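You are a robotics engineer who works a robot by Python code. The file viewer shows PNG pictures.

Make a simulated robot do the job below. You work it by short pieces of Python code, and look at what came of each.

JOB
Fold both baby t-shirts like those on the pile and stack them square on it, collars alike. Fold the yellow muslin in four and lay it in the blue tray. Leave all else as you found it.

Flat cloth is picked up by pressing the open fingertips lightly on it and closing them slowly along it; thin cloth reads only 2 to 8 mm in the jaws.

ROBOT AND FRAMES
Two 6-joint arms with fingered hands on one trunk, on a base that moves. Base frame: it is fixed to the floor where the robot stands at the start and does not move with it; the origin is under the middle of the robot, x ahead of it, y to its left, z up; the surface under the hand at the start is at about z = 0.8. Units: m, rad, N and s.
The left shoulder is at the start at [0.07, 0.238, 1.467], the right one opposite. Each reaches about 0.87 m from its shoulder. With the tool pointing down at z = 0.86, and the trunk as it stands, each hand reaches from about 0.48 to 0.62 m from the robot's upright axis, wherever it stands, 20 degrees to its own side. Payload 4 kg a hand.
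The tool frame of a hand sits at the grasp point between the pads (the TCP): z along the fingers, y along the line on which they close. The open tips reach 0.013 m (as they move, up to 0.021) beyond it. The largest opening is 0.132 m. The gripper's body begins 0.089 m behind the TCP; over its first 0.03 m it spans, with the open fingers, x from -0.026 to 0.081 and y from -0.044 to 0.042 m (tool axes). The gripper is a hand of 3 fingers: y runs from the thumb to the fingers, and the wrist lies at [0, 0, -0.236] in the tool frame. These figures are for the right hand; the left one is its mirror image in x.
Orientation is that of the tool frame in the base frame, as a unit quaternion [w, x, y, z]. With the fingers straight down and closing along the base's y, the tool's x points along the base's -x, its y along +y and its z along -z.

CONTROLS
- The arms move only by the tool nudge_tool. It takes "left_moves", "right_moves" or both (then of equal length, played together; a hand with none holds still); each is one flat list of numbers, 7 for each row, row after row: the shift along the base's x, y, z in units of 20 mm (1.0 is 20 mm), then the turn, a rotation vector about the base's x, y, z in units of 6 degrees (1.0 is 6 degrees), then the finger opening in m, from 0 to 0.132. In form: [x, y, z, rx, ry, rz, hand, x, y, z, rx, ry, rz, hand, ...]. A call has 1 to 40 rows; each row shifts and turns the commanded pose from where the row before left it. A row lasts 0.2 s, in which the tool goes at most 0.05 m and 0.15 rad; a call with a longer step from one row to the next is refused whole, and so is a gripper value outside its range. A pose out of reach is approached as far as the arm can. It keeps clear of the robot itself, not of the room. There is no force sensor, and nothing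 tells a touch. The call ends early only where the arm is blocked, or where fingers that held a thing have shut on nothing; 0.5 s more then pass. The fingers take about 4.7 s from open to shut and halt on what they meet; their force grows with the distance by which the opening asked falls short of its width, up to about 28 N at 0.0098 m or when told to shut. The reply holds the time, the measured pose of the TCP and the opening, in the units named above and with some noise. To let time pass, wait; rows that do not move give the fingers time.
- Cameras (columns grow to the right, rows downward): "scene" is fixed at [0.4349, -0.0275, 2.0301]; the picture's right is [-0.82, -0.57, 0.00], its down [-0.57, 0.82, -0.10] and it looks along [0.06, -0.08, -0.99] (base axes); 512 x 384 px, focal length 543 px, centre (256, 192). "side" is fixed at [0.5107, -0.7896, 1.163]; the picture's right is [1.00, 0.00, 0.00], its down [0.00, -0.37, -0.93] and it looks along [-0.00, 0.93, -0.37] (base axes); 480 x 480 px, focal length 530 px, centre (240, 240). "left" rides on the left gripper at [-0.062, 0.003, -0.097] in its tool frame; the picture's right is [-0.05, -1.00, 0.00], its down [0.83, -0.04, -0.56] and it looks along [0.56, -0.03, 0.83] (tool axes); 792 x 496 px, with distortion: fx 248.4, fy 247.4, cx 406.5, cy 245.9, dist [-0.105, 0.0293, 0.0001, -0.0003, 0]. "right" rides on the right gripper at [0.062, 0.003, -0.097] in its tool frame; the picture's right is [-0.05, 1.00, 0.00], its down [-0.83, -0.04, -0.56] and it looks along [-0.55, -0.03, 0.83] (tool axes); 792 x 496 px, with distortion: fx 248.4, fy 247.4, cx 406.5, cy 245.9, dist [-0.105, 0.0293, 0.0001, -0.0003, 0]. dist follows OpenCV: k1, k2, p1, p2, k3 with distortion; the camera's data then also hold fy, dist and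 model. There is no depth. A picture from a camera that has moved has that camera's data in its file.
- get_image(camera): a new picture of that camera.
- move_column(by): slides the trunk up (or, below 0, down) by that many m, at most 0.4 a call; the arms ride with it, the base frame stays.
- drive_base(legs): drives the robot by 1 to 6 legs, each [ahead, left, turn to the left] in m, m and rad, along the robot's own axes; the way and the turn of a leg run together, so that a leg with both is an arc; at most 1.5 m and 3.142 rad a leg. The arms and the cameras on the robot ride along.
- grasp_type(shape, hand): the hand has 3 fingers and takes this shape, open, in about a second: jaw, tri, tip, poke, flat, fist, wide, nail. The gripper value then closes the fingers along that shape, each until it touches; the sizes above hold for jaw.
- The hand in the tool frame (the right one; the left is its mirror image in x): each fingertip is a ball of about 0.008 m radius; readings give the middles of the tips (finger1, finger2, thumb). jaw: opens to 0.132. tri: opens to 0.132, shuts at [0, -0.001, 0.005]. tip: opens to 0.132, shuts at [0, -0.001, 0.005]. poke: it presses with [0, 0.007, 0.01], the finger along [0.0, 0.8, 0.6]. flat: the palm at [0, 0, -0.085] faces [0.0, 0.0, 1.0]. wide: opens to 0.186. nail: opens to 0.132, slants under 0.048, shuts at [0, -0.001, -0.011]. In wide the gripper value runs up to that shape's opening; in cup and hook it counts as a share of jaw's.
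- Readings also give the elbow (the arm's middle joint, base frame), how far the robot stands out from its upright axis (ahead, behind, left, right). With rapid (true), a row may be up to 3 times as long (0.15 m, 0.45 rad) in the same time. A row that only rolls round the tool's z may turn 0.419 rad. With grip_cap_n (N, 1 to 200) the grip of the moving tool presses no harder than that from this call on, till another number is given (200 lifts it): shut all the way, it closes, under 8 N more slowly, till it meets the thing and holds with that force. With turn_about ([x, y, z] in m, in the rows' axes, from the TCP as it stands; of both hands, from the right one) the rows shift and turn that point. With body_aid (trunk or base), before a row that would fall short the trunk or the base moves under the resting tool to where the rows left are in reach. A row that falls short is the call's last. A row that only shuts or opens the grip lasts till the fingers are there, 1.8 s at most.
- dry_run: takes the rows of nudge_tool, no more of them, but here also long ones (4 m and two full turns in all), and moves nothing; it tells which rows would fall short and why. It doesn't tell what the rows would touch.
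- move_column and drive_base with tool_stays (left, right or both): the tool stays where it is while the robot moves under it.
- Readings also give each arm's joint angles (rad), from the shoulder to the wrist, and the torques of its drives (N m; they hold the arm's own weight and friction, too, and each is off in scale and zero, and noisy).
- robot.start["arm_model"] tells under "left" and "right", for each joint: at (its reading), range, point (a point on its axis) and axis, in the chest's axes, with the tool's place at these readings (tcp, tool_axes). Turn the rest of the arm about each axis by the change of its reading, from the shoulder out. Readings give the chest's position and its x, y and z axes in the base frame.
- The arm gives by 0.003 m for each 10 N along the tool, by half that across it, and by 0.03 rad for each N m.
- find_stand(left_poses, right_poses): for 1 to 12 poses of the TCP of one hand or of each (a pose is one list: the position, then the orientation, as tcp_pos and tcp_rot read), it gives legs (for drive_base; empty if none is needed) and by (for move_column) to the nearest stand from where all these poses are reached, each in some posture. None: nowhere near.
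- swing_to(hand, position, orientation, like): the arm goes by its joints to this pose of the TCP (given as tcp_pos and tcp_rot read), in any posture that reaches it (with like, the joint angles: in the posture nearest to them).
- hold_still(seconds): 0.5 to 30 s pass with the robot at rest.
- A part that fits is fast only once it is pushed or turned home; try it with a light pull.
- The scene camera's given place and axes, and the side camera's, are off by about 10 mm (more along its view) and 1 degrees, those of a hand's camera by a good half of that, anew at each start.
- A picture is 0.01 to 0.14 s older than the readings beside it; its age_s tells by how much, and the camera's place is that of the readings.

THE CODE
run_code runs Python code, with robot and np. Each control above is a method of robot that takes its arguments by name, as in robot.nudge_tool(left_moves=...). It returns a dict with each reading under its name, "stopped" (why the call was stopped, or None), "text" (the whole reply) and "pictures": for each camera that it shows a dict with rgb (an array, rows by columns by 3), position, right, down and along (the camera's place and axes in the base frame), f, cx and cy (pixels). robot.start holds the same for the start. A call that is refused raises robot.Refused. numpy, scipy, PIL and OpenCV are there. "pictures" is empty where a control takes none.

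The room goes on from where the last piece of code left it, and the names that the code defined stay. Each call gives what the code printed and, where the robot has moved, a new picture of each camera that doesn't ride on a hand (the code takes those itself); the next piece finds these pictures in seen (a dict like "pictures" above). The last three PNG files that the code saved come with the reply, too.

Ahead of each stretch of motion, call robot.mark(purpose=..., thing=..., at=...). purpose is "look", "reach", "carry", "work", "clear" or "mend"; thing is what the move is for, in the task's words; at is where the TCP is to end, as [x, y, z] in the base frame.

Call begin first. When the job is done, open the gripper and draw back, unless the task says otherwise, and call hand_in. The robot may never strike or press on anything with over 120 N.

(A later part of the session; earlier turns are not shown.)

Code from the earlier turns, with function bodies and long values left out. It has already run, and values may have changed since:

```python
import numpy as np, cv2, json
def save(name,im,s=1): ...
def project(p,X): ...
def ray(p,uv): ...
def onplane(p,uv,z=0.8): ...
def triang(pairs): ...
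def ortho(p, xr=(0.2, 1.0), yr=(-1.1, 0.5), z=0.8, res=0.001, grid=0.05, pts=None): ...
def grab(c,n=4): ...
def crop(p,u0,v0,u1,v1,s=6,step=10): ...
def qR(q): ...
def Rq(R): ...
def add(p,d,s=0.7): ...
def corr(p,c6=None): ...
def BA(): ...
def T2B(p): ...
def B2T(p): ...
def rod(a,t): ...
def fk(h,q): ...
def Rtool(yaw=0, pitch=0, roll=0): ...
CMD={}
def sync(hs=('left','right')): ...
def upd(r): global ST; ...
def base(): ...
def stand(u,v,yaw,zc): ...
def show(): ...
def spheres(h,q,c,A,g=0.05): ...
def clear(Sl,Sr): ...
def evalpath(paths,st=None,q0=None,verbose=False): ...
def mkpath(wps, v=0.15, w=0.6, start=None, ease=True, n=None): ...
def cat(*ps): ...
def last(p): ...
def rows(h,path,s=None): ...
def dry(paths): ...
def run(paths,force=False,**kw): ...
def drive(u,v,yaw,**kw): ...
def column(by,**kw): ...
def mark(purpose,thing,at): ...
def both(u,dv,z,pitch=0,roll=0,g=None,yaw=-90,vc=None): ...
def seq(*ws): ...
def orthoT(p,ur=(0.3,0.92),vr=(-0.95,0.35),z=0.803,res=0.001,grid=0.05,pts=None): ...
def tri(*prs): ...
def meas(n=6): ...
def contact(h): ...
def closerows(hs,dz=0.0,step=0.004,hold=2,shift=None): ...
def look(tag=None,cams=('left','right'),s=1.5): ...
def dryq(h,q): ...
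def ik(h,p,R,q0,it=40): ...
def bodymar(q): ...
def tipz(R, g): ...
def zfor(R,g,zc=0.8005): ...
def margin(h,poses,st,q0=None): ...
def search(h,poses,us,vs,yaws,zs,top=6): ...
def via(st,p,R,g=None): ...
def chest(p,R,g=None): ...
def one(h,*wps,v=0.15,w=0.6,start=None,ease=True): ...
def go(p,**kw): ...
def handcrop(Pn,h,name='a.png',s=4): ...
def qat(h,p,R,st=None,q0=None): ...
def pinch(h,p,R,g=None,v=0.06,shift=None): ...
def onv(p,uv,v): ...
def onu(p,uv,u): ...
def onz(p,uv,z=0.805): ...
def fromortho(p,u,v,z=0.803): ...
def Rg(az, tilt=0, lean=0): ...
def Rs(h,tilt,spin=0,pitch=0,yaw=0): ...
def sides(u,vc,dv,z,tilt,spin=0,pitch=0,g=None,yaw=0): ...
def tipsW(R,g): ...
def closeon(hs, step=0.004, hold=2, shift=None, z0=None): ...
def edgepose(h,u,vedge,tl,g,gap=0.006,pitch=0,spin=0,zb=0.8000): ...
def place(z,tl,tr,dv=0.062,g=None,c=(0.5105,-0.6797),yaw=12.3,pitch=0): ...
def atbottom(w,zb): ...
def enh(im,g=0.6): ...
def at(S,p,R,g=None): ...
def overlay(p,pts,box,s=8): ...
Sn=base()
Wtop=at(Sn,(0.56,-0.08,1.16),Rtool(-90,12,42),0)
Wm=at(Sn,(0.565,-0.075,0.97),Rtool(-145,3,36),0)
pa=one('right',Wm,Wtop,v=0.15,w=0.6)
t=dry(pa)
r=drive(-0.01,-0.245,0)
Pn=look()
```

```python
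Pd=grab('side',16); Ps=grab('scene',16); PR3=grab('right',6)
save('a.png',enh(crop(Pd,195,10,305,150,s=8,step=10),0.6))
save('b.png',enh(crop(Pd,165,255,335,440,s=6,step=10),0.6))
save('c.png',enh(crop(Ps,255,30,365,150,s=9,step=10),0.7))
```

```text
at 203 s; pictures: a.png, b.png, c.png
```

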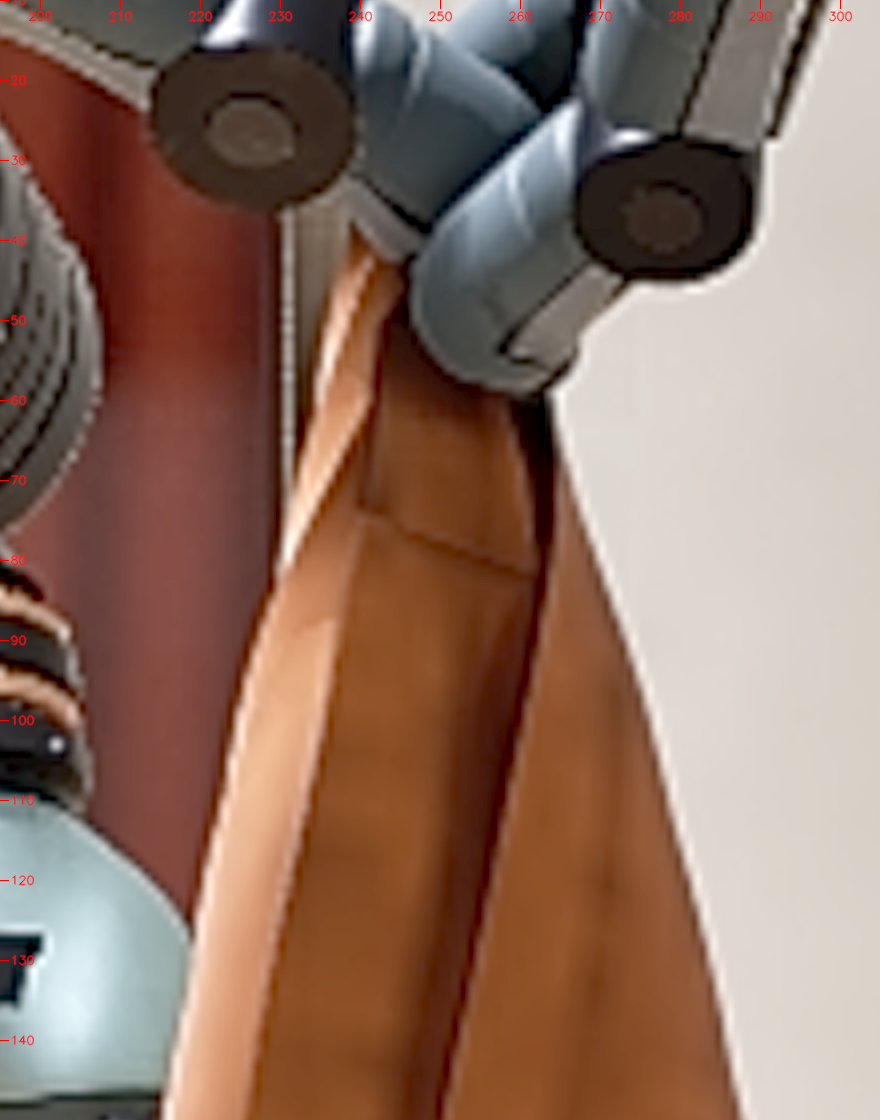

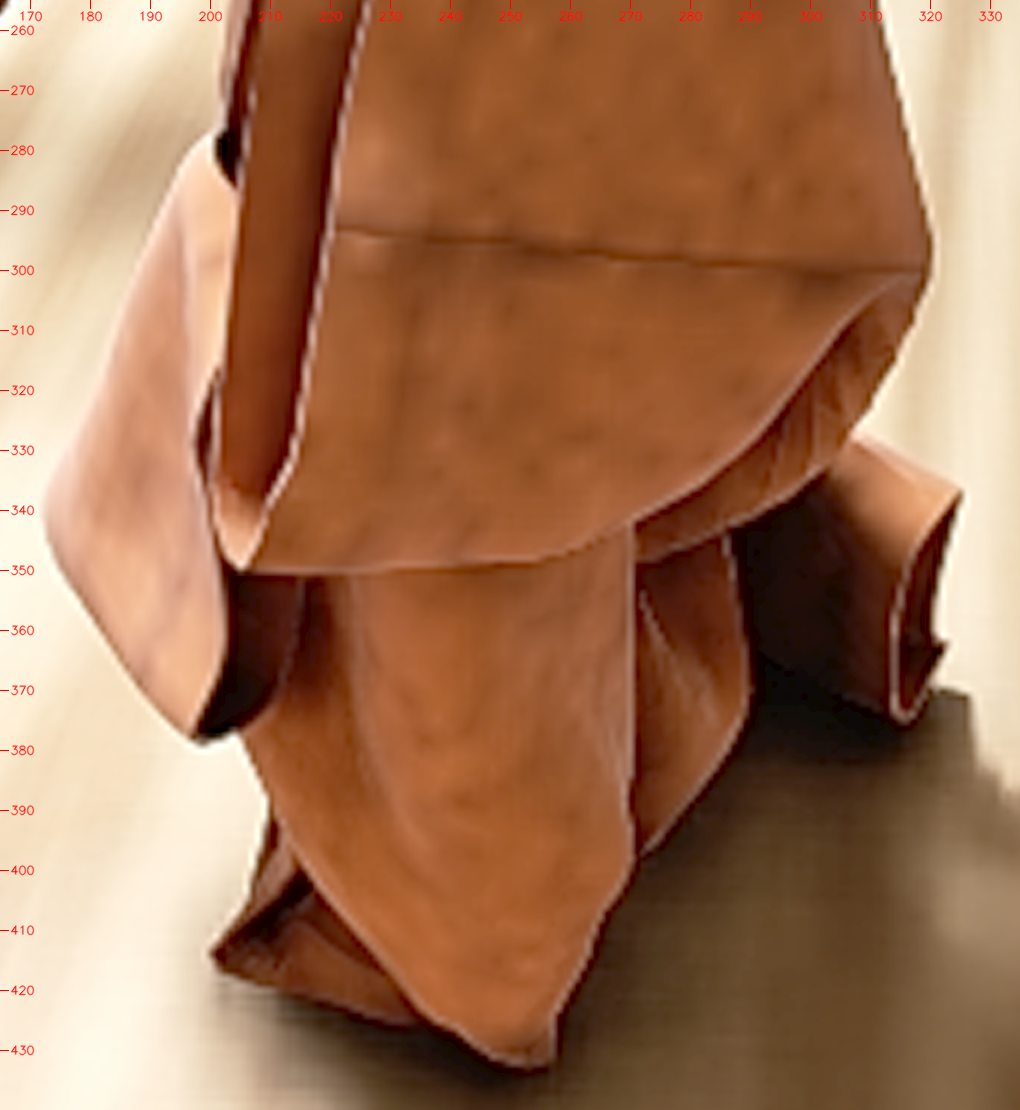

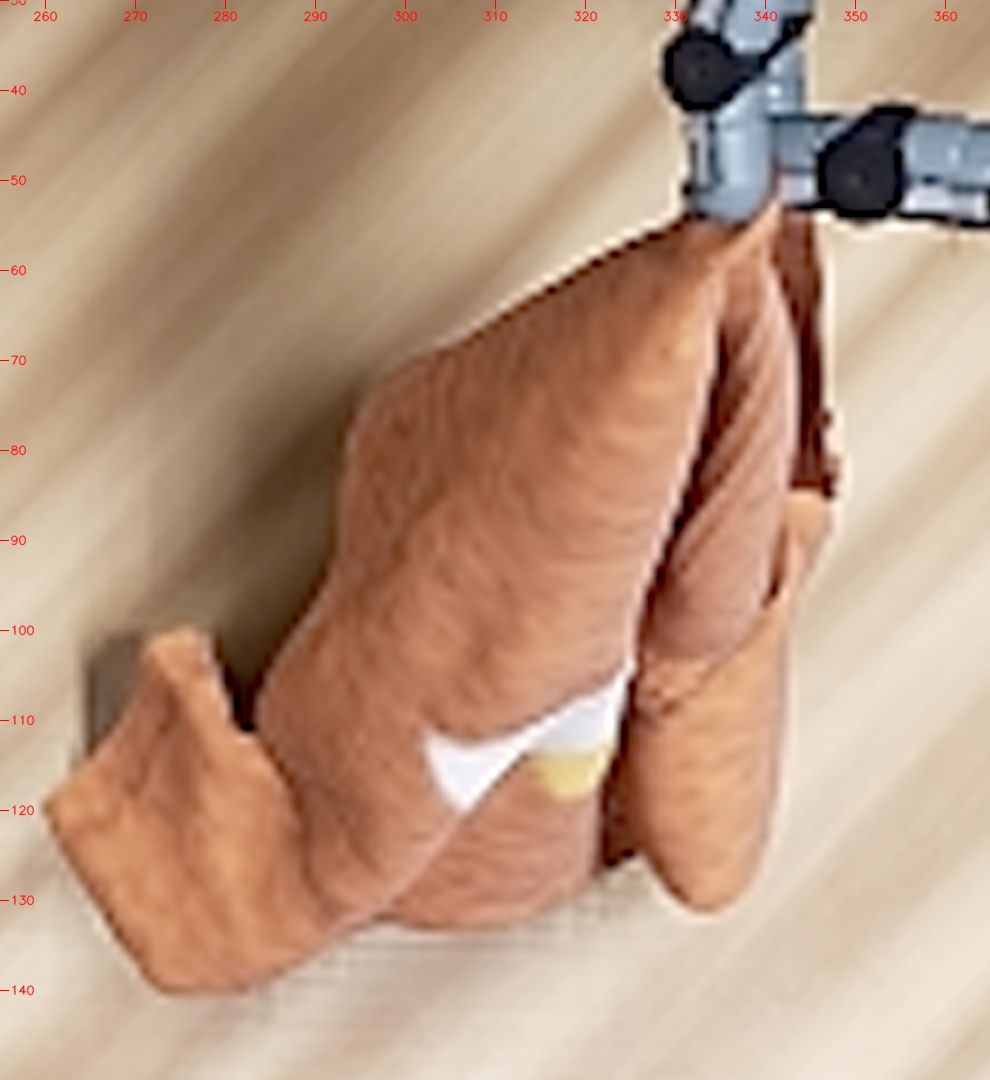

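```python
for n,a,b in [('tip',(333,131),(172,342)),('armpit',(341,96),(202,283)),('cufftop',(345,86),(201,318)),('cuffbot',(347,84),(198,378)),('hemfold',(346,76),(206,349)),('sl1 a',(275,100),(325,337)),('sl1 b',(275,100),(316,375)),('farbulge',(298,74),(320,298))]:
    print(n,tri((Ps,a),(Pd,b)))
for uv in[(255,432),(200,414),(232,425),(316,375)]: print(uv,onz(Pd,uv,0.802))
for uv in [(240,74),(221,294),(206,349)]: print(uv,onv(Pd,uv,-0.34),onv(Pd,uv,-0.37))
PL3=grab('left',4)
save('a.png',enh(crop(PL3,220,0,430,160,s=5,step=20),0.8))
save('b.png',enh(crop(PR3,330,190,450,330,s=6,step=20),0.8))
```

```text
tip (array([ 0.4803, -0.2848,  0.8746]), array([0.0035, 0.0035]))
armpit (array([ 0.5163, -0.3258,  0.9617]), array([0.0004, 0.0004]))
cufftop (array([ 0.5229, -0.3535,  0.9444]), array([0.002, 0.002]))
cuffbot (array([ 0.5247, -0.3748,  0.9019]), array([0.0032, 0.0032]))
hemfold (array([ 0.5338, -0.3764,  0.9311]), array([0.0048, 0.0048]))
sl1 a (array([ 0.6256, -0.2518,  0.871 ]), array([0.0015, 0.0015]))
sl1 b (array([ 0.6251, -0.2612,  0.8321]), array([0.005, 0.005]))
farbulge (array([ 0.6154, -0.3072,  0.9442]), array([0.0016, 0.0016]))
(255, 432) [ 0.5632 -0.3189  0.802 ]
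(200, 414) [ 0.506  -0.3004  0.802 ]
(232, 425) [ 0.54   -0.3121  0.802 ]
(316, 375) [ 0.6222 -0.2207  0.802 ]
(240, 74) [ 0.5505 -0.34    1.1324] [ 0.5542 -0.37    1.1348]
(221, 294) [ 0.5352 -0.34    0.9599] [ 0.5401 -0.37    0.9758]
(206, 349) [ 0.5216 -0.34    0.9059] [ 0.5276 -0.37    0.9261]
at 207 s; pictures: a.png, b.png
```

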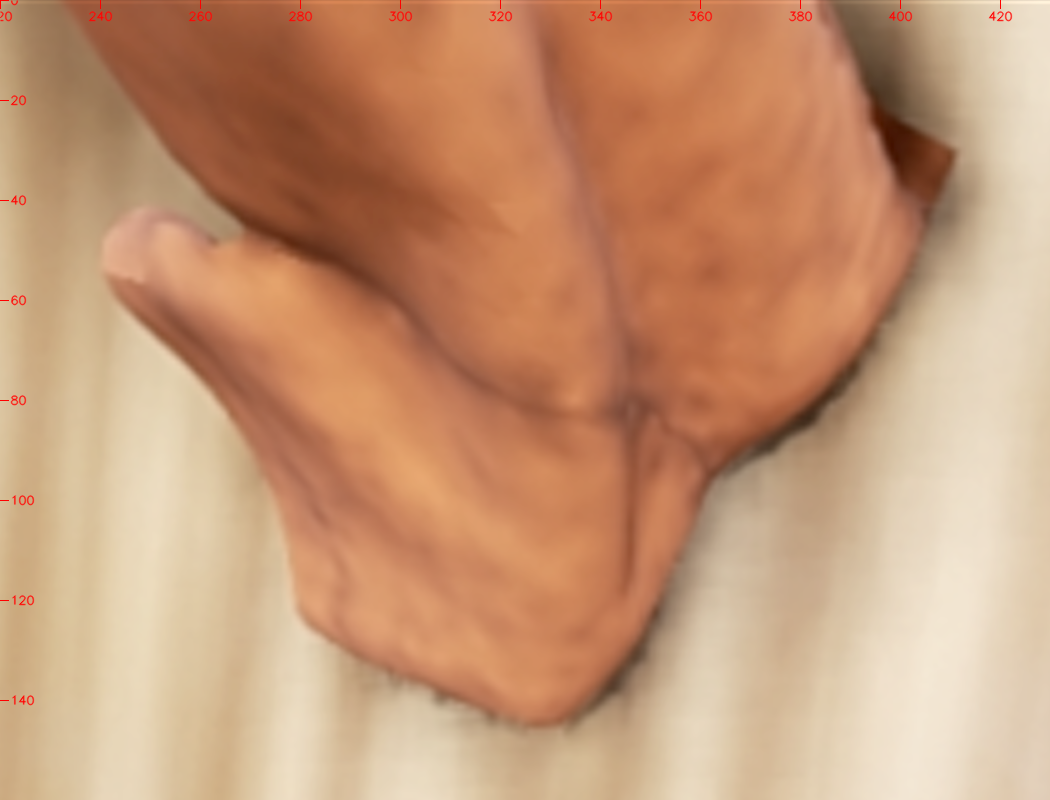

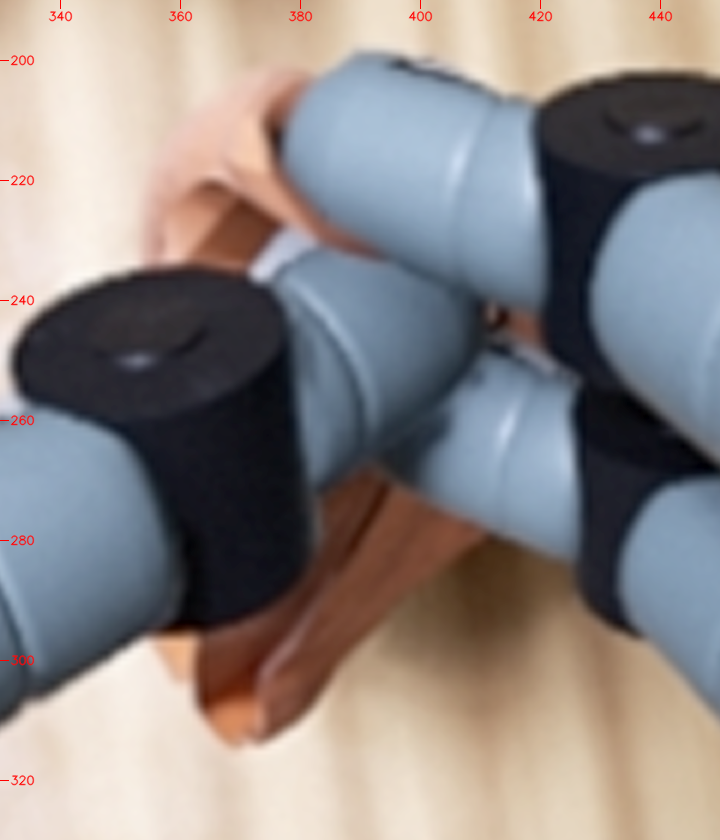

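```python
TIP=np.array([0.481,-0.287,0.876])
for hd in(-45,-55,-65):
    for ln in(55,70,80):
        for nm,R,q0 in(('a',Rg(hd-90,0,ln),[0.1,-0.1,0,1.5,0.8,-1.2,-2.5]),('b',Rg(hd+90,0,-ln),[0.1,-0.1,0,1.5,0.8,-1.2,0.5])):
            print(hd,ln,nm,qat('left',TIP+R[:,2]*0.012,R,None,np.array(q0)),qat('left',TIP-R[:,2]*0.06,R,None,np.array(q0))[1:])
print([j['range'] for j in robot.start['arm_model']['left']['joints']] if 'joints' in robot.start['arm_model']['left'] else robot.start['arm_model']['left'].keys())
```

```text
-45 55 a (array([-0.1 , -0.38,  0.  ,  1.37,  0.57, -0.71, -2.86]), 0.0001, -0.36) (0.0001, -0.43)
-45 55 b (array([-0.1 , -0.38,  0.  ,  1.37,  0.57, -0.71,  0.28]), 0.0001, -0.36) (0.0001, -0.43)
-45 70 a (array([-0.09, -0.29,  0.  ,  1.21,  1.25, -0.63, -3.  ]), 0.1227, -0.27) (0.0846, -0.3)
-45 70 b (array([-0.09, -0.29,  0.  ,  1.2 ,  1.25, -0.63, -0.27]), 0.0, -0.27) (0.0, -0.3)
-45 80 a (array([-0.03, -0.25,  0.  ,  1.02,  1.72, -0.7 , -3.  ]), 0.2473, -0.21) (0.2088, -0.21)
-45 80 b (array([-0.03, -0.25,  0.  ,  1.01,  1.72, -0.71, -0.69]), 0.0, -0.21) (0.0, -0.21)
-55 55 a (array([-0.03, -0.31,  0.  ,  1.32,  0.66, -0.86, -2.96]), 0.0, -0.27) (0.0, -0.27)
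-55 55 b (array([-0.03, -0.31,  0.  ,  1.32,  0.66, -0.86,  0.18]), 0.0, -0.27) (0.0, -0.27)
-55 70 a (array([-0.01, -0.23,  0.  ,  1.14,  1.23, -0.8 , -3.  ]), 0.1189, -0.18) (0.0808, -0.15)
-55 70 b (array([-0.01, -0.23,  0.  ,  1.14,  1.23, -0.8 , -0.26]), 0.0, -0.18) (0.0001, -0.15)
-55 80 a (array([ 0.05, -0.19,  0.  ,  0.94,  1.62, -0.86, -3.  ]), 0.2209, -0.12) (0.1842, -0.08)
-55 80 b (array([ 0.06, -0.19,  0.  ,  0.94,  1.62, -0.86, -0.6 ]), 0.0, -0.12) (0.0001, -0.08)
-65 55 a (array([ 0.06, -0.26,  0.  ,  1.24,  0.74, -1.  , -3.  ]), 0.0192, -0.19) (0.0, -0.15)
-65 55 b (array([ 0.06, -0.26,  0.  ,  1.24,  0.74, -1.  ,  0.08]), 0.0, -0.19) (0.0001, -0.15)
-65 70 a (array([ 0.1 , -0.18,  0.  ,  1.04,  1.23, -0.96, -3.  ]), 0.1274, -0.1) (0.0898, -0.04)
-65 70 b (array([ 0.1 , -0.18,  0.  ,  1.04,  1.23, -0.96, -0.29]), 0.0, -0.1) (0.0001, -0.04)
-65 80 a (array([ 0.17, -0.15,  0.  ,  0.81,  1.56, -1.01, -3.  ]), 0.2157, -0.04) (0.1786, 0.0)
-65 80 b (array([ 0.18, -0.15,  0.  ,  0.8 ,  1.56, -1.01, -0.58]), 0.0, -0.04) (0.0001, 0.02)
dict_keys(['at', 'range', 'point', 'axis', 'slides', 'tcp', 'tool_axes'])
at 207 s; pictures: none, as the robot has not moved
```

```python
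Sn=base()
for x,y,z,yw,pi_,ro in[(0.64,-0.02,1.17,-115,20,50),(0.63,-0.01,1.18,-115,15,55),(0.62,0.0,1.18,-120,15,58),(0.64,0.01,1.18,-120,15,55)]:
    W=at(Sn,(x,y,z),Rtool(yw,pi_,ro),0); tip=TIP+W[0]-CMD['right'][0]+[0.015,0.02,0]
    print(np.round(W[0],3),qat('right',W[0],W[1]),np.round(tip,3))
    for hd in(-50,-65,-80):
        R=Rg(hd+90,0,-65); print('   ',hd,qat('left',tip+R[:,2]*0.012,R),qat('left',tip-R[:,2]*0.07,R)[1:])
```

```text
[ 0.636 -0.26   1.168] (array([ 0.62, -0.12,  0.  ,  1.48,  0.68, -1.57,  0.84]), 0.0002, 0.13) [ 0.576 -0.206  0.886]
    -50 (array([ 0.23, -0.09,  0.  ,  0.99,  1.2 , -0.76, -0.06]), 0.0, 0.04) (0.0001, 0.08)
    -65 (array([ 0.42, -0.03,  0.  ,  0.72,  1.28, -1.  , -0.25]), 0.0, 0.15) (0.0002, 0.23)
    -80 (array([ 0.57, -0.01,  0.  ,  0.53,  1.23, -1.21, -0.37]), 0.0122, 0.23) (0.0001, 0.35)
[ 0.626 -0.25   1.178] (array([ 0.64, -0.1 ,  0.  ,  1.43,  0.81, -1.6 ,  0.85]), 0.0, 0.16) [ 0.566 -0.196  0.896]
    -50 (array([ 0.17, -0.08,  0.  ,  1.11,  1.17, -0.8 ,  0.01]), 0.0001, 0.03) (0.0001, 0.1)
    -65 (array([ 0.34, -0.02,  0.  ,  0.87,  1.25, -1.04, -0.17]), 0.0002, 0.15) (0.0002, 0.24)
    -80 (array([ 0.7 ,  0.01,  0.  ,  0.26,  1.29, -1.21, -0.52]), 0.0002, 0.22) (0.0, 0.35)
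[ 0.616 -0.24   1.178] (array([ 0.6 , -0.12,  0.  ,  1.47,  0.85, -1.58,  0.95]), 0.0, 0.13) [ 0.555 -0.186  0.896]
    -50 (array([ 0.13, -0.06,  0.  ,  1.16,  1.18, -0.81,  0.02]), 0.0001, 0.04) (0.0001, 0.11)
    -65 (array([ 0.3 ,  0.  ,  0.  ,  0.93,  1.25, -1.05, -0.16]), 0.0001, 0.15) (0.0, 0.25)
    -80 (array([ 0.58,  0.03,  0.  ,  0.49,  1.26, -1.25, -0.42]), 0.0, 0.27) (0.0, 0.35)
[ 0.636 -0.23   1.178] (array([ 0.67, -0.15,  0.  ,  1.37,  0.77, -1.57,  0.93]), 0.0, 0.12) [ 0.575 -0.176  0.896]
    -50 (array([ 0.2 , -0.03,  0.  ,  1.06,  1.22, -0.81, -0.01]), 0.0, 0.09) (0.0001, 0.15)
    -65 (array([ 0.39,  0.02,  0.  ,  0.8 ,  1.29, -1.05, -0.21]), 0.0, 0.2) (0.0, 0.29)
    -80 (array([ 0.69,  0.04,  0.  ,  0.32,  1.29, -1.24, -0.49]), 0.0082, 0.28) (0.0001, 0.4)
at 207 s; pictures: none, as the robot has not moved
```

```python
W=at(Sn,(0.62,0.0,1.18),Rtool(-120,15,58),0); tip=np.array([0.553,-0.192,0.896]); R=Rg(25,0,-65)
pa=mkpath({'right':[W],'left':[(tip-R[:,2]*0.085,R,0.06)]},v=0.08,w=0.45)
print(len(pa['right']),evalpath(pa)[0]); t=dry(pa); print(t)
if t.startswith('every'):
    mark('reach','orange baby t-shirt (shoulder)',tip)
    run(pa); show()
    Pn=look(); save('a.png',Pn['left']['rgb'],2); save('b.png',enh(crop(Pn['side'],190,0,380,400,s=3,step=20),0.7)); save('c.png',enh(crop(Pn['scene'],220,50,340,190,s=7,step=10),0.8))
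```

```text
10 {'err': np.float64(0.0001), 'marL': np.float64(0.01), 'marR': np.float64(0.13), 'dq': np.float64(0.12), 'arms': np.float64(0.187), 'wall': np.float64(0.194), 'table': np.float64(0.13)}
every row is in reach
left fingertips at the last pose, as now bent (base frame): [[0.54, -0.18, 0.941], [0.537, -0.17, 0.919], [0.466, -0.198, 0.931]]
right fingertips at the last pose, as now bent (base frame): [[0.592, -0.308, 1.186], [0.582, -0.316, 1.166], [0.584, -0.312, 1.179]]
rows 10 {'err': np.float64(0.0001), 'marL': np.float64(0.01), 'marR': np.float64(0.13), 'dq': np.float64(0.12), 'arms': np.float64(0.187), 'wall': np.float64(0.194), 'table': np.float64(0.13)}
t 213.2 chest [-0.007 -0.245  1.421] yaw 0.3 travel [-0.867, 0.073] out [0.67, 0.26, 0.38, 0.3]
left [ 0.5201 -0.1214  0.9324] err [-0.3  0.8  0.5] rot err 0.006 w 0.0592 tips [[-0.0119, 0.0364, 0.005], [0.0126, 0.0371, 0.0058], [-0.0004, -0.0391, 0.0043]] 
   q [0.101, 0.18, 0.0, 1.312, 1.344, -1.155, 0.019] tau [8.28, 3.96, -0.39, 4.3, 0.84, -0.03, 0.06]
right [ 0.6159 -0.2412  1.178 ] err [-0.2 -0.7 -0.5] rot err 0.005 w 0.0 tips [[0.0119, 0.0014, 0.0028], [-0.0124, 0.0037, 0.0044], [-0.0002, 0.0001, 0.0001]] 
   q [0.59, -0.117, 0.0, 1.491, 0.841, -1.585, 0.951] tau [14.72, -2.49, -0.63, 5.82, 0.56, 0.15, 0.04]
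at 217 s; pictures: scene, side, a.png, b.png, c.png
```

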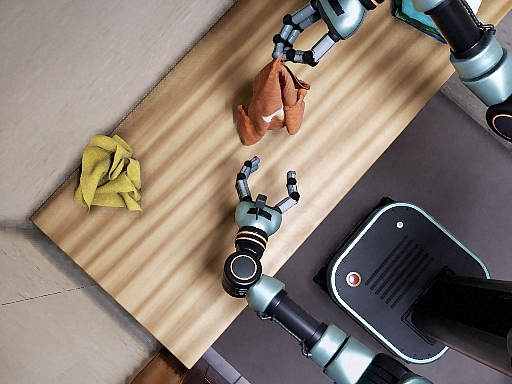

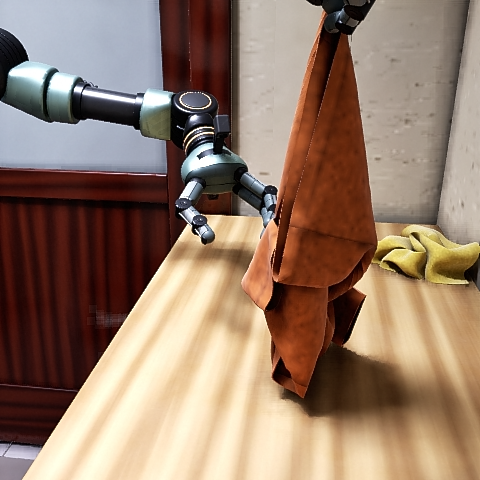

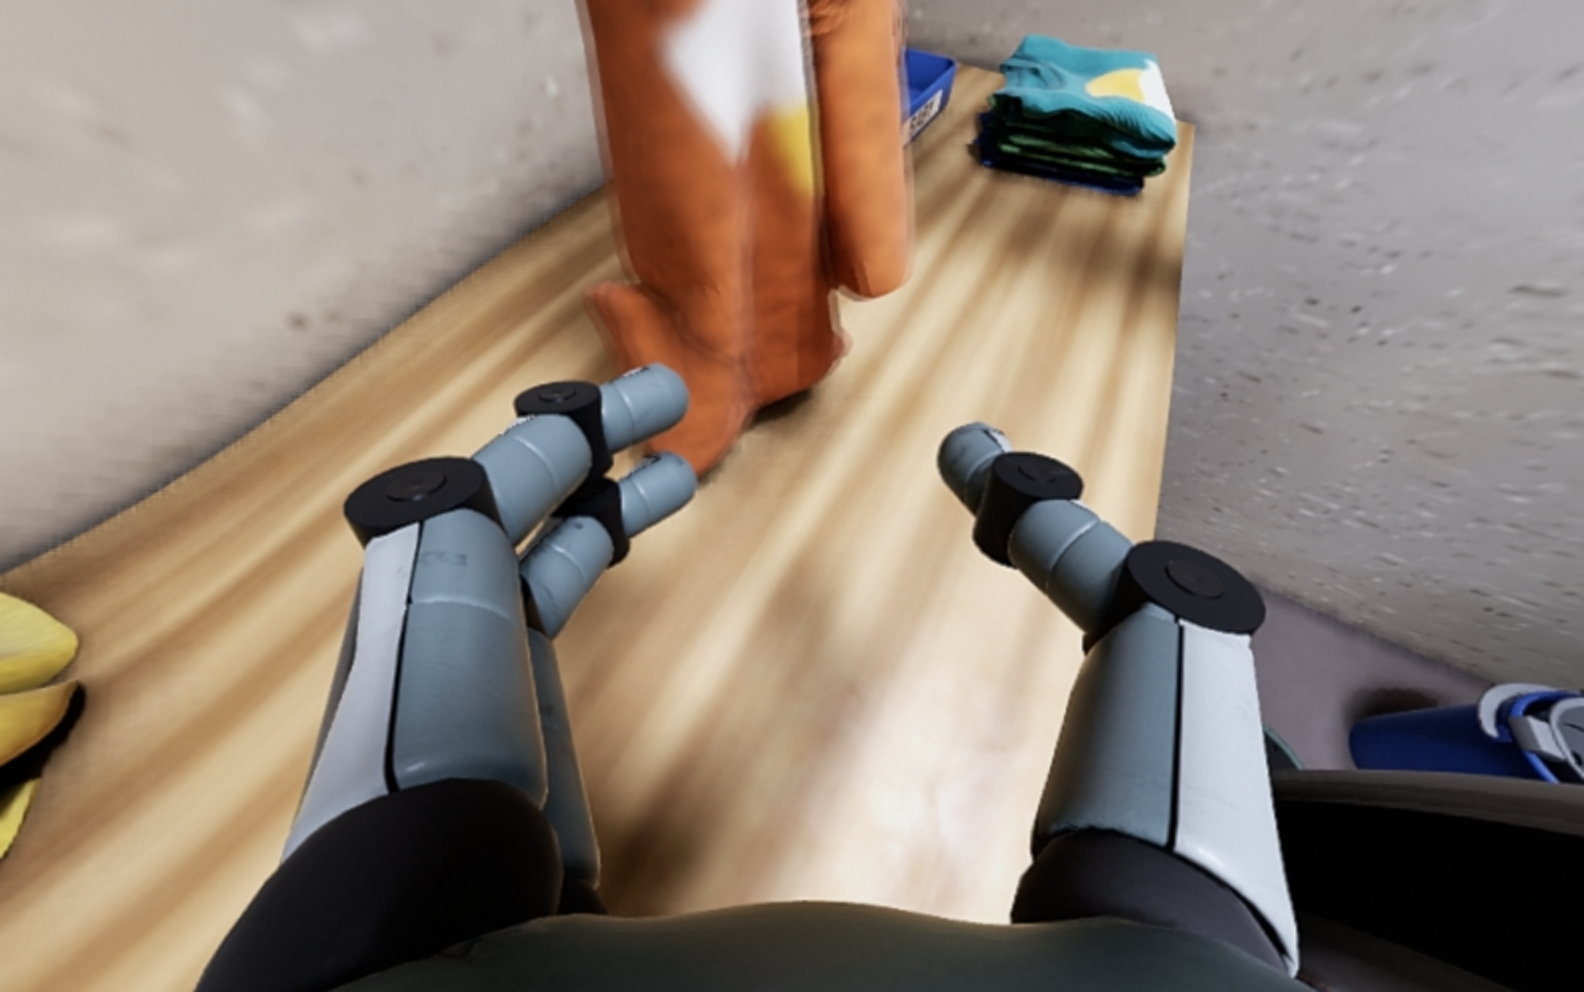

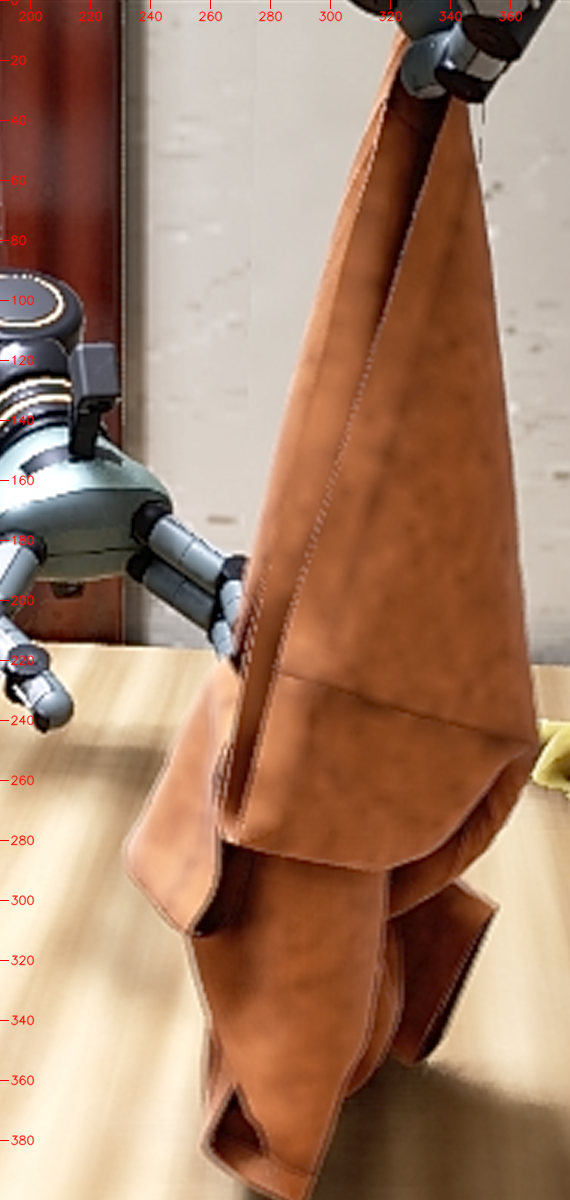

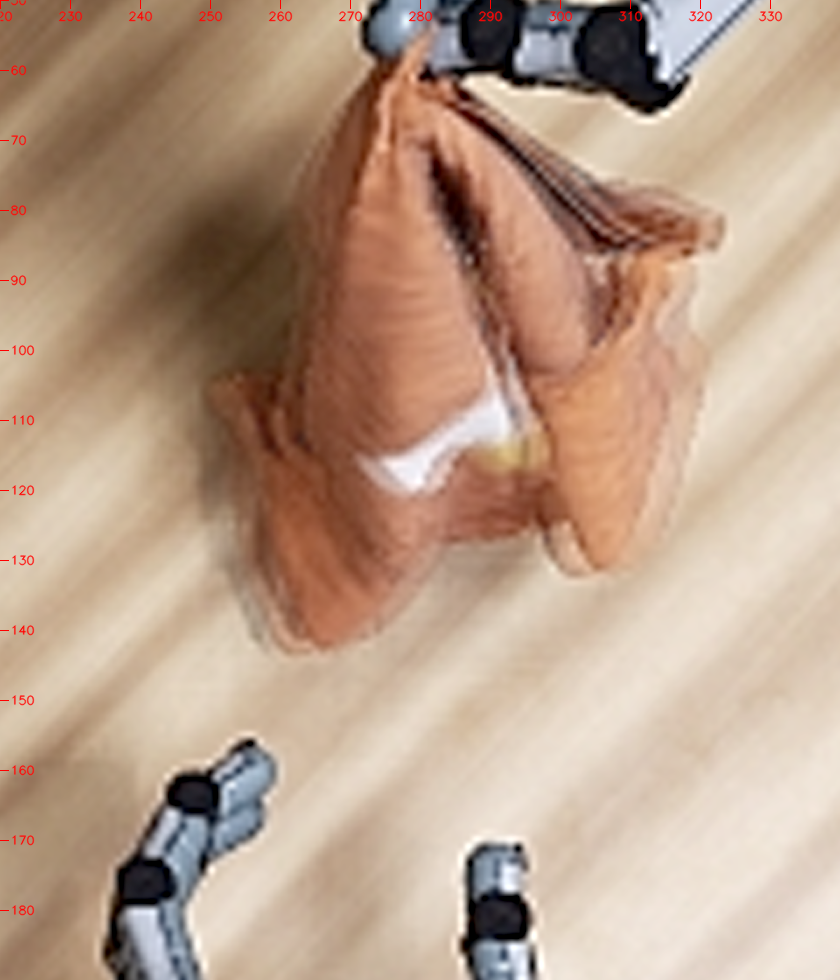

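```python
robot.hold_still(seconds=2)
PL4=grab('left',4); Pd=grab('side',4); Ps=grab('scene',6)
save('a.png',enh(crop(PL4,280,0,480,250,s=4.5,step=20),0.8)); save('b.png',enh(crop(Pd,220,200,380,410,s=5,step=20),0.6)); save('c.png',enh(crop(Ps,240,50,340,150,s=9,step=10),0.8))
```

```text
at 229 s; pictures: scene, side, a.png, b.png, c.png
```

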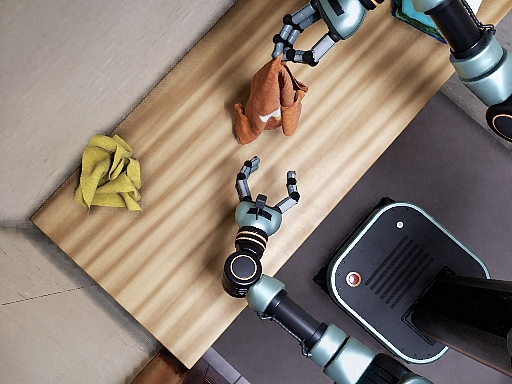

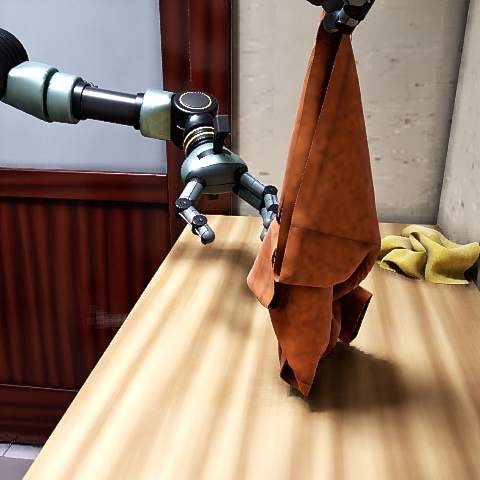

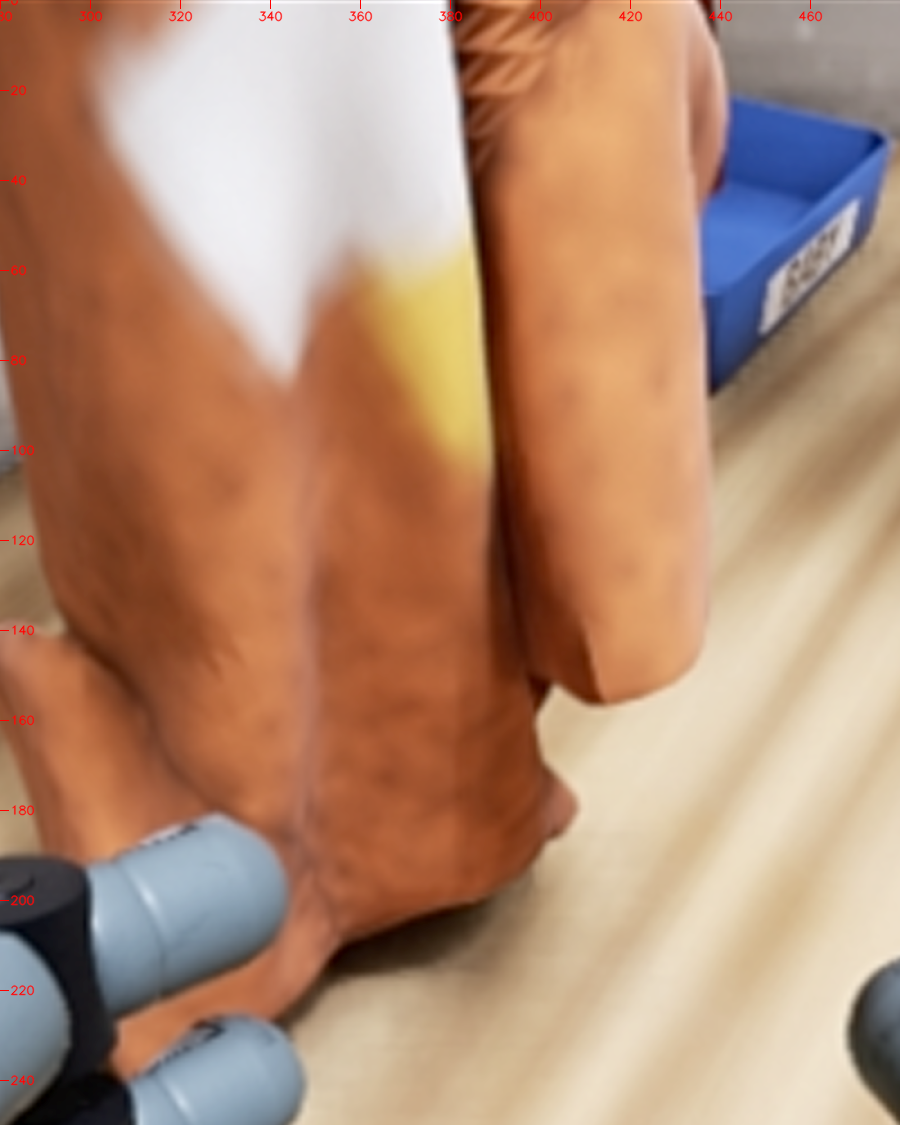

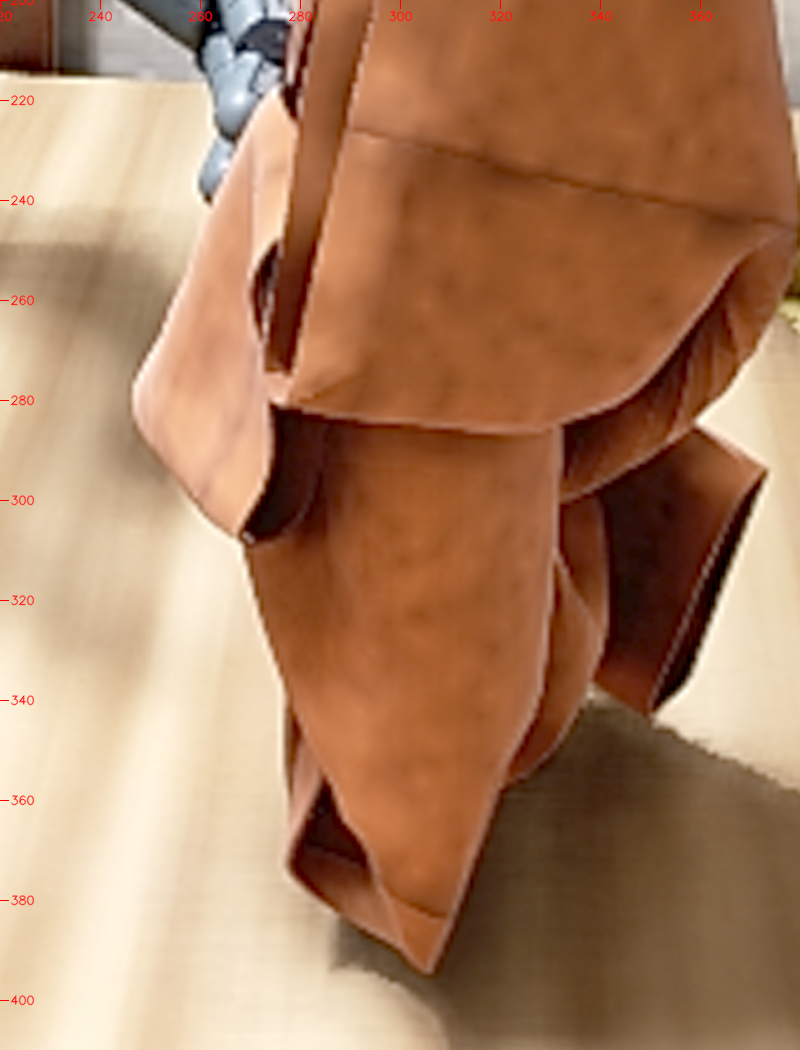

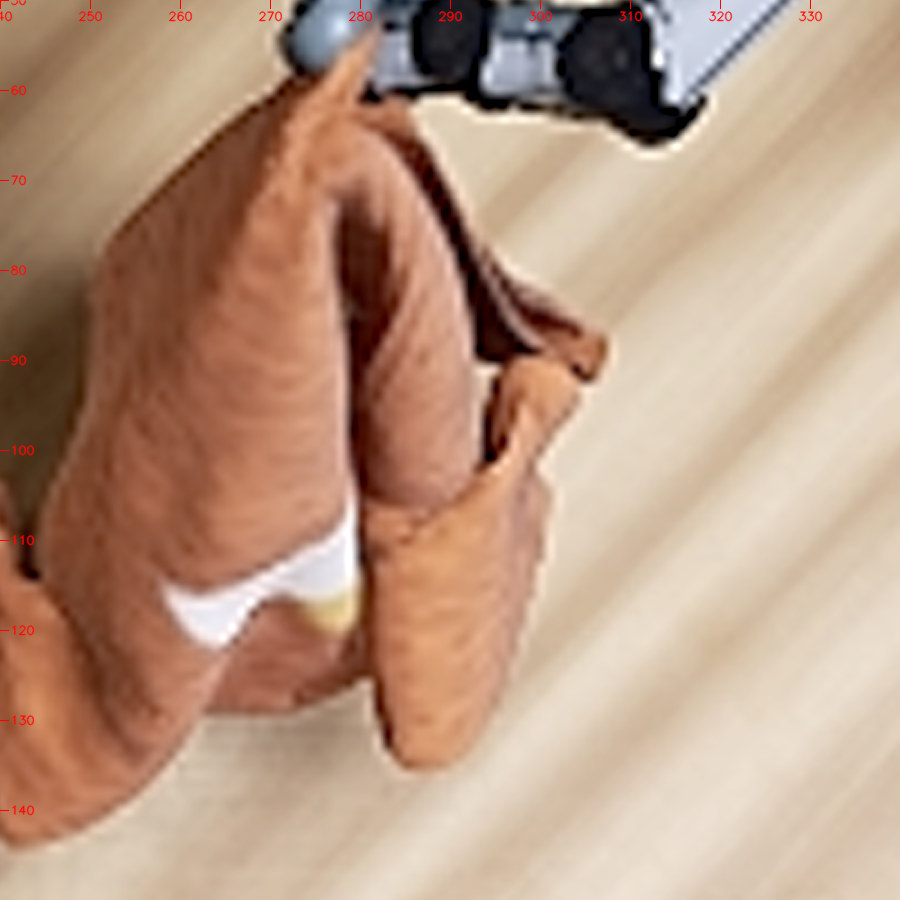

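```python
def orange(im):
    r,g,b=[im[...,i].astype(float) for i in range(3)]
    return (r>1.45*g)&(r>2.0*b)&(r>70)
for i in range(8):
    p=robot.get_image(camera='left'); im=p['pictures']['left']['rgb']; m=orange(im)
    xs=np.where(m[120,:520])[0]; xr=xs.max(); ys=np.where(m[:175,xr-18])[0]
    print(p.get('time_s'),xr,ys.max())
PL4=grab('left',1); Pd=grab('side',1); Ps=grab('scene',1)
save('a.png',enh(crop(PL4,340,40,480,200,s=6,step=10),0.8)); save('b.png',enh(crop(Pd,220,200,330,330,s=7,step=10),0.6)); save('c.png',enh(crop(Ps,260,80,330,150,s=11,step=10),0.8))
```

```text
None 427 153
None 426 152
None 426 151
None 426 152
None 427 152
None 426 151
None 427 151
None 428 151
at 236 s; pictures: a.png, b.png, c.png
```

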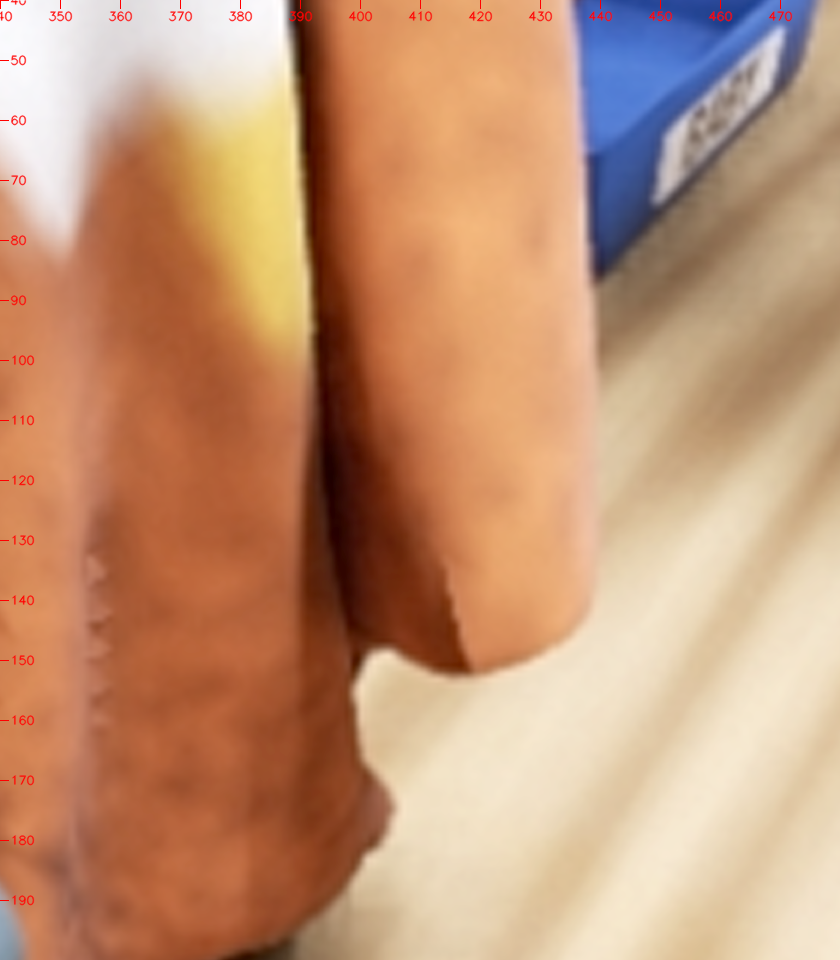

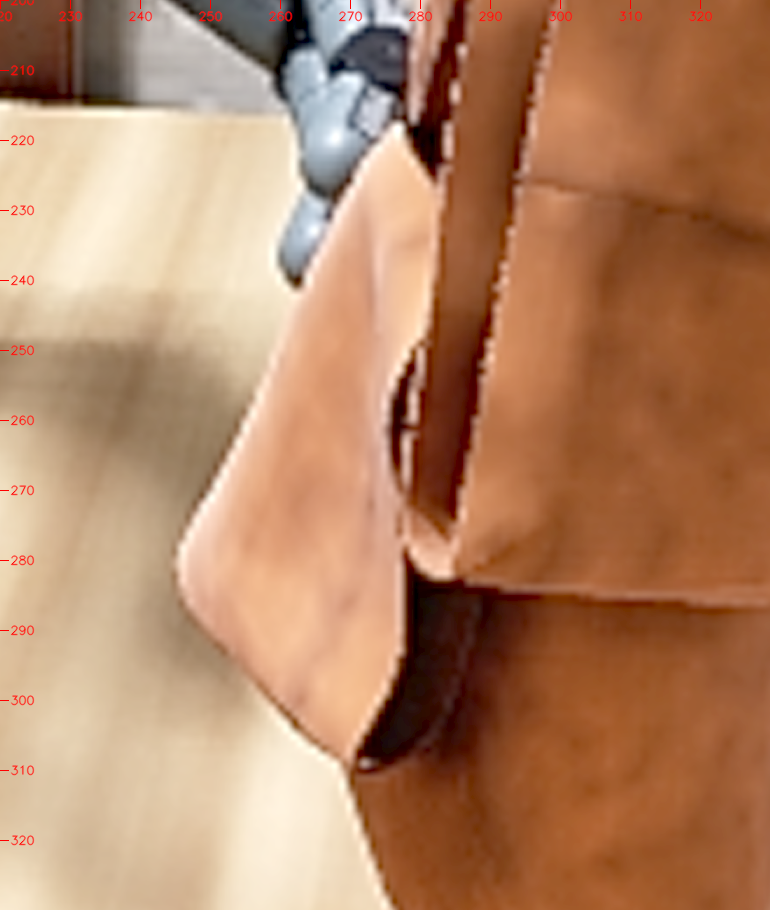

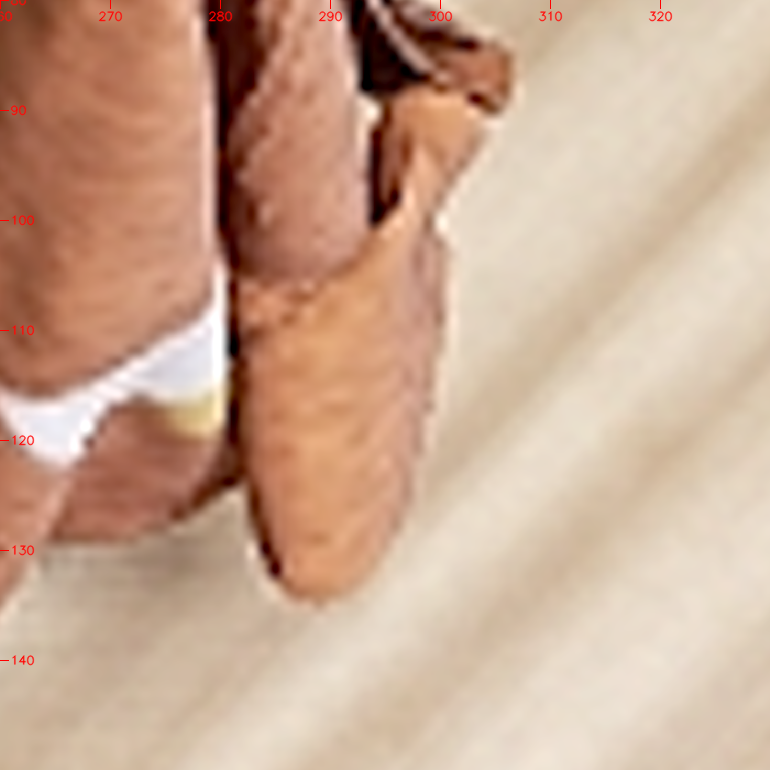

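```python
print('tip',tri((PL4,(421,152)),(Ps,(288.5,134.5))),tri((PL4,(424,151)),(Pd,(246,280))),tri((Ps,(289,134.5)),(Pd,(246,280))))
print('print tip',tri((PL4,(351,82)),(Ps,(265,122.5))),'yellow',tri((PL4,(391,101)),(Ps,(279.5,119.5))))
print('cuff',tri((Pd,(271,310)),(Ps,(300,103))),'sh1',onz(Ps,(242,143),0.805))
tp=tri((PL4,(421,152)),(Ps,(288.5,134.5)))[0]
for uv in[(398,140),(439,135)]: print(onv(PL4,uv,tp[1]-0.02))
```

```text
tip (array([ 0.5485, -0.2055,  0.9097]), array([0.0014, 0.0014])) (array([ 0.5448, -0.2074,  0.9095]), array([0.0036, 0.0036])) (array([ 0.5439, -0.2072,  0.9087]), array([0.0026, 0.0026]))
print tip (array([ 0.5925, -0.1842,  0.9572]), array([0.0023, 0.0023])) yellow (array([ 0.5789, -0.2116,  0.9372]), array([0.0004, 0.0004]))
cuff (array([ 0.5735, -0.273 ,  0.9104]), array([0.0007, 0.0007])) sh1 [ 0.6233 -0.1412  0.805 ]
[ 0.5795 -0.2255  0.8969]
[ 0.5446 -0.2255  0.914 ]
at 236 s; pictures: none, as the robot has not moved
```

```python
R=Rg(32,0,-66); pg=np.array([0.5465,-0.2205,0.924])
pa=one('left',(pg-R[:,2]*0.04,R,0.04),(pg,R,0.04),v=0.09)
print(evalpath(pa)[0]); t=dry(pa); print(t)
if t.startswith('every'):
    run(pa); show()
    PL5=grab('left',1); Pd=grab('side',1); Ps=grab('scene',1)
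    save('a.png',enh(crop(PL5,260,60,560,340,s=3.4,step=20),0.8)); save('b.png',enh(crop(Pd,200,200,330,330,s=7,step=10),0.6)); save('c.png',enh(crop(Ps,250,80,330,160,s=11,step=10),0.8))
```

```text
{'err': np.float64(0.0), 'marL': np.float64(0.02), 'marR': np.float64(1.0), 'dq': np.float64(0.07), 'arms': np.float64(0.16), 'wall': np.float64(0.204), 'table': np.float64(0.12)}
every row is in reach
left fingertips at the last pose, as now bent (base frame): [[0.554, -0.275, 0.933], [0.55, -0.267, 0.911], [0.483, -0.303, 0.923]]
rows 8 {'err': np.float64(0.0), 'marL': np.float64(0.02), 'marR': np.float64(1.0), 'dq': np.float64(0.07), 'arms': np.float64(0.16), 'wall': np.float64(0.204), 'table': np.float64(0.12)}
t 241.3 chest [-0.007 -0.245  1.421] yaw 0.3 travel [-0.867, 0.073] out [0.67, 0.26, 0.3, 0.3]
left [ 0.5456 -0.2209  0.9242] err [-0.9 -0.4  0.2] rot err 0.003 w 0.0403 tips [[-0.0123, 0.0288, 0.0057], [0.0119, 0.0286, 0.0052], [0.0002, -0.0294, 0.0036]] 
   q [0.112, -0.075, 0.0, 1.279, 1.112, -0.977, 0.065] tau [8.98, -3.31, -0.1, 4.32, 0.75, 0.11, 0.1]
right [ 0.6159 -0.2409  1.1786] err [-0.2 -0.5  0.2] rot err 0.006 w 0.0 tips [[0.0121, 0.0017, 0.0031], [-0.0124, 0.0048, 0.0038], [-0.0002, 0.0001, 0.0001]] 
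   q [0.592, -0.119, 0.0, 1.491, 0.84, -1.588, 0.951] tau [14.5, -2.86, -0.26, 6.11, 0.8, 0.38, 0.05]
at 243 s; pictures: scene, side, a.png, b.png, c.png
```

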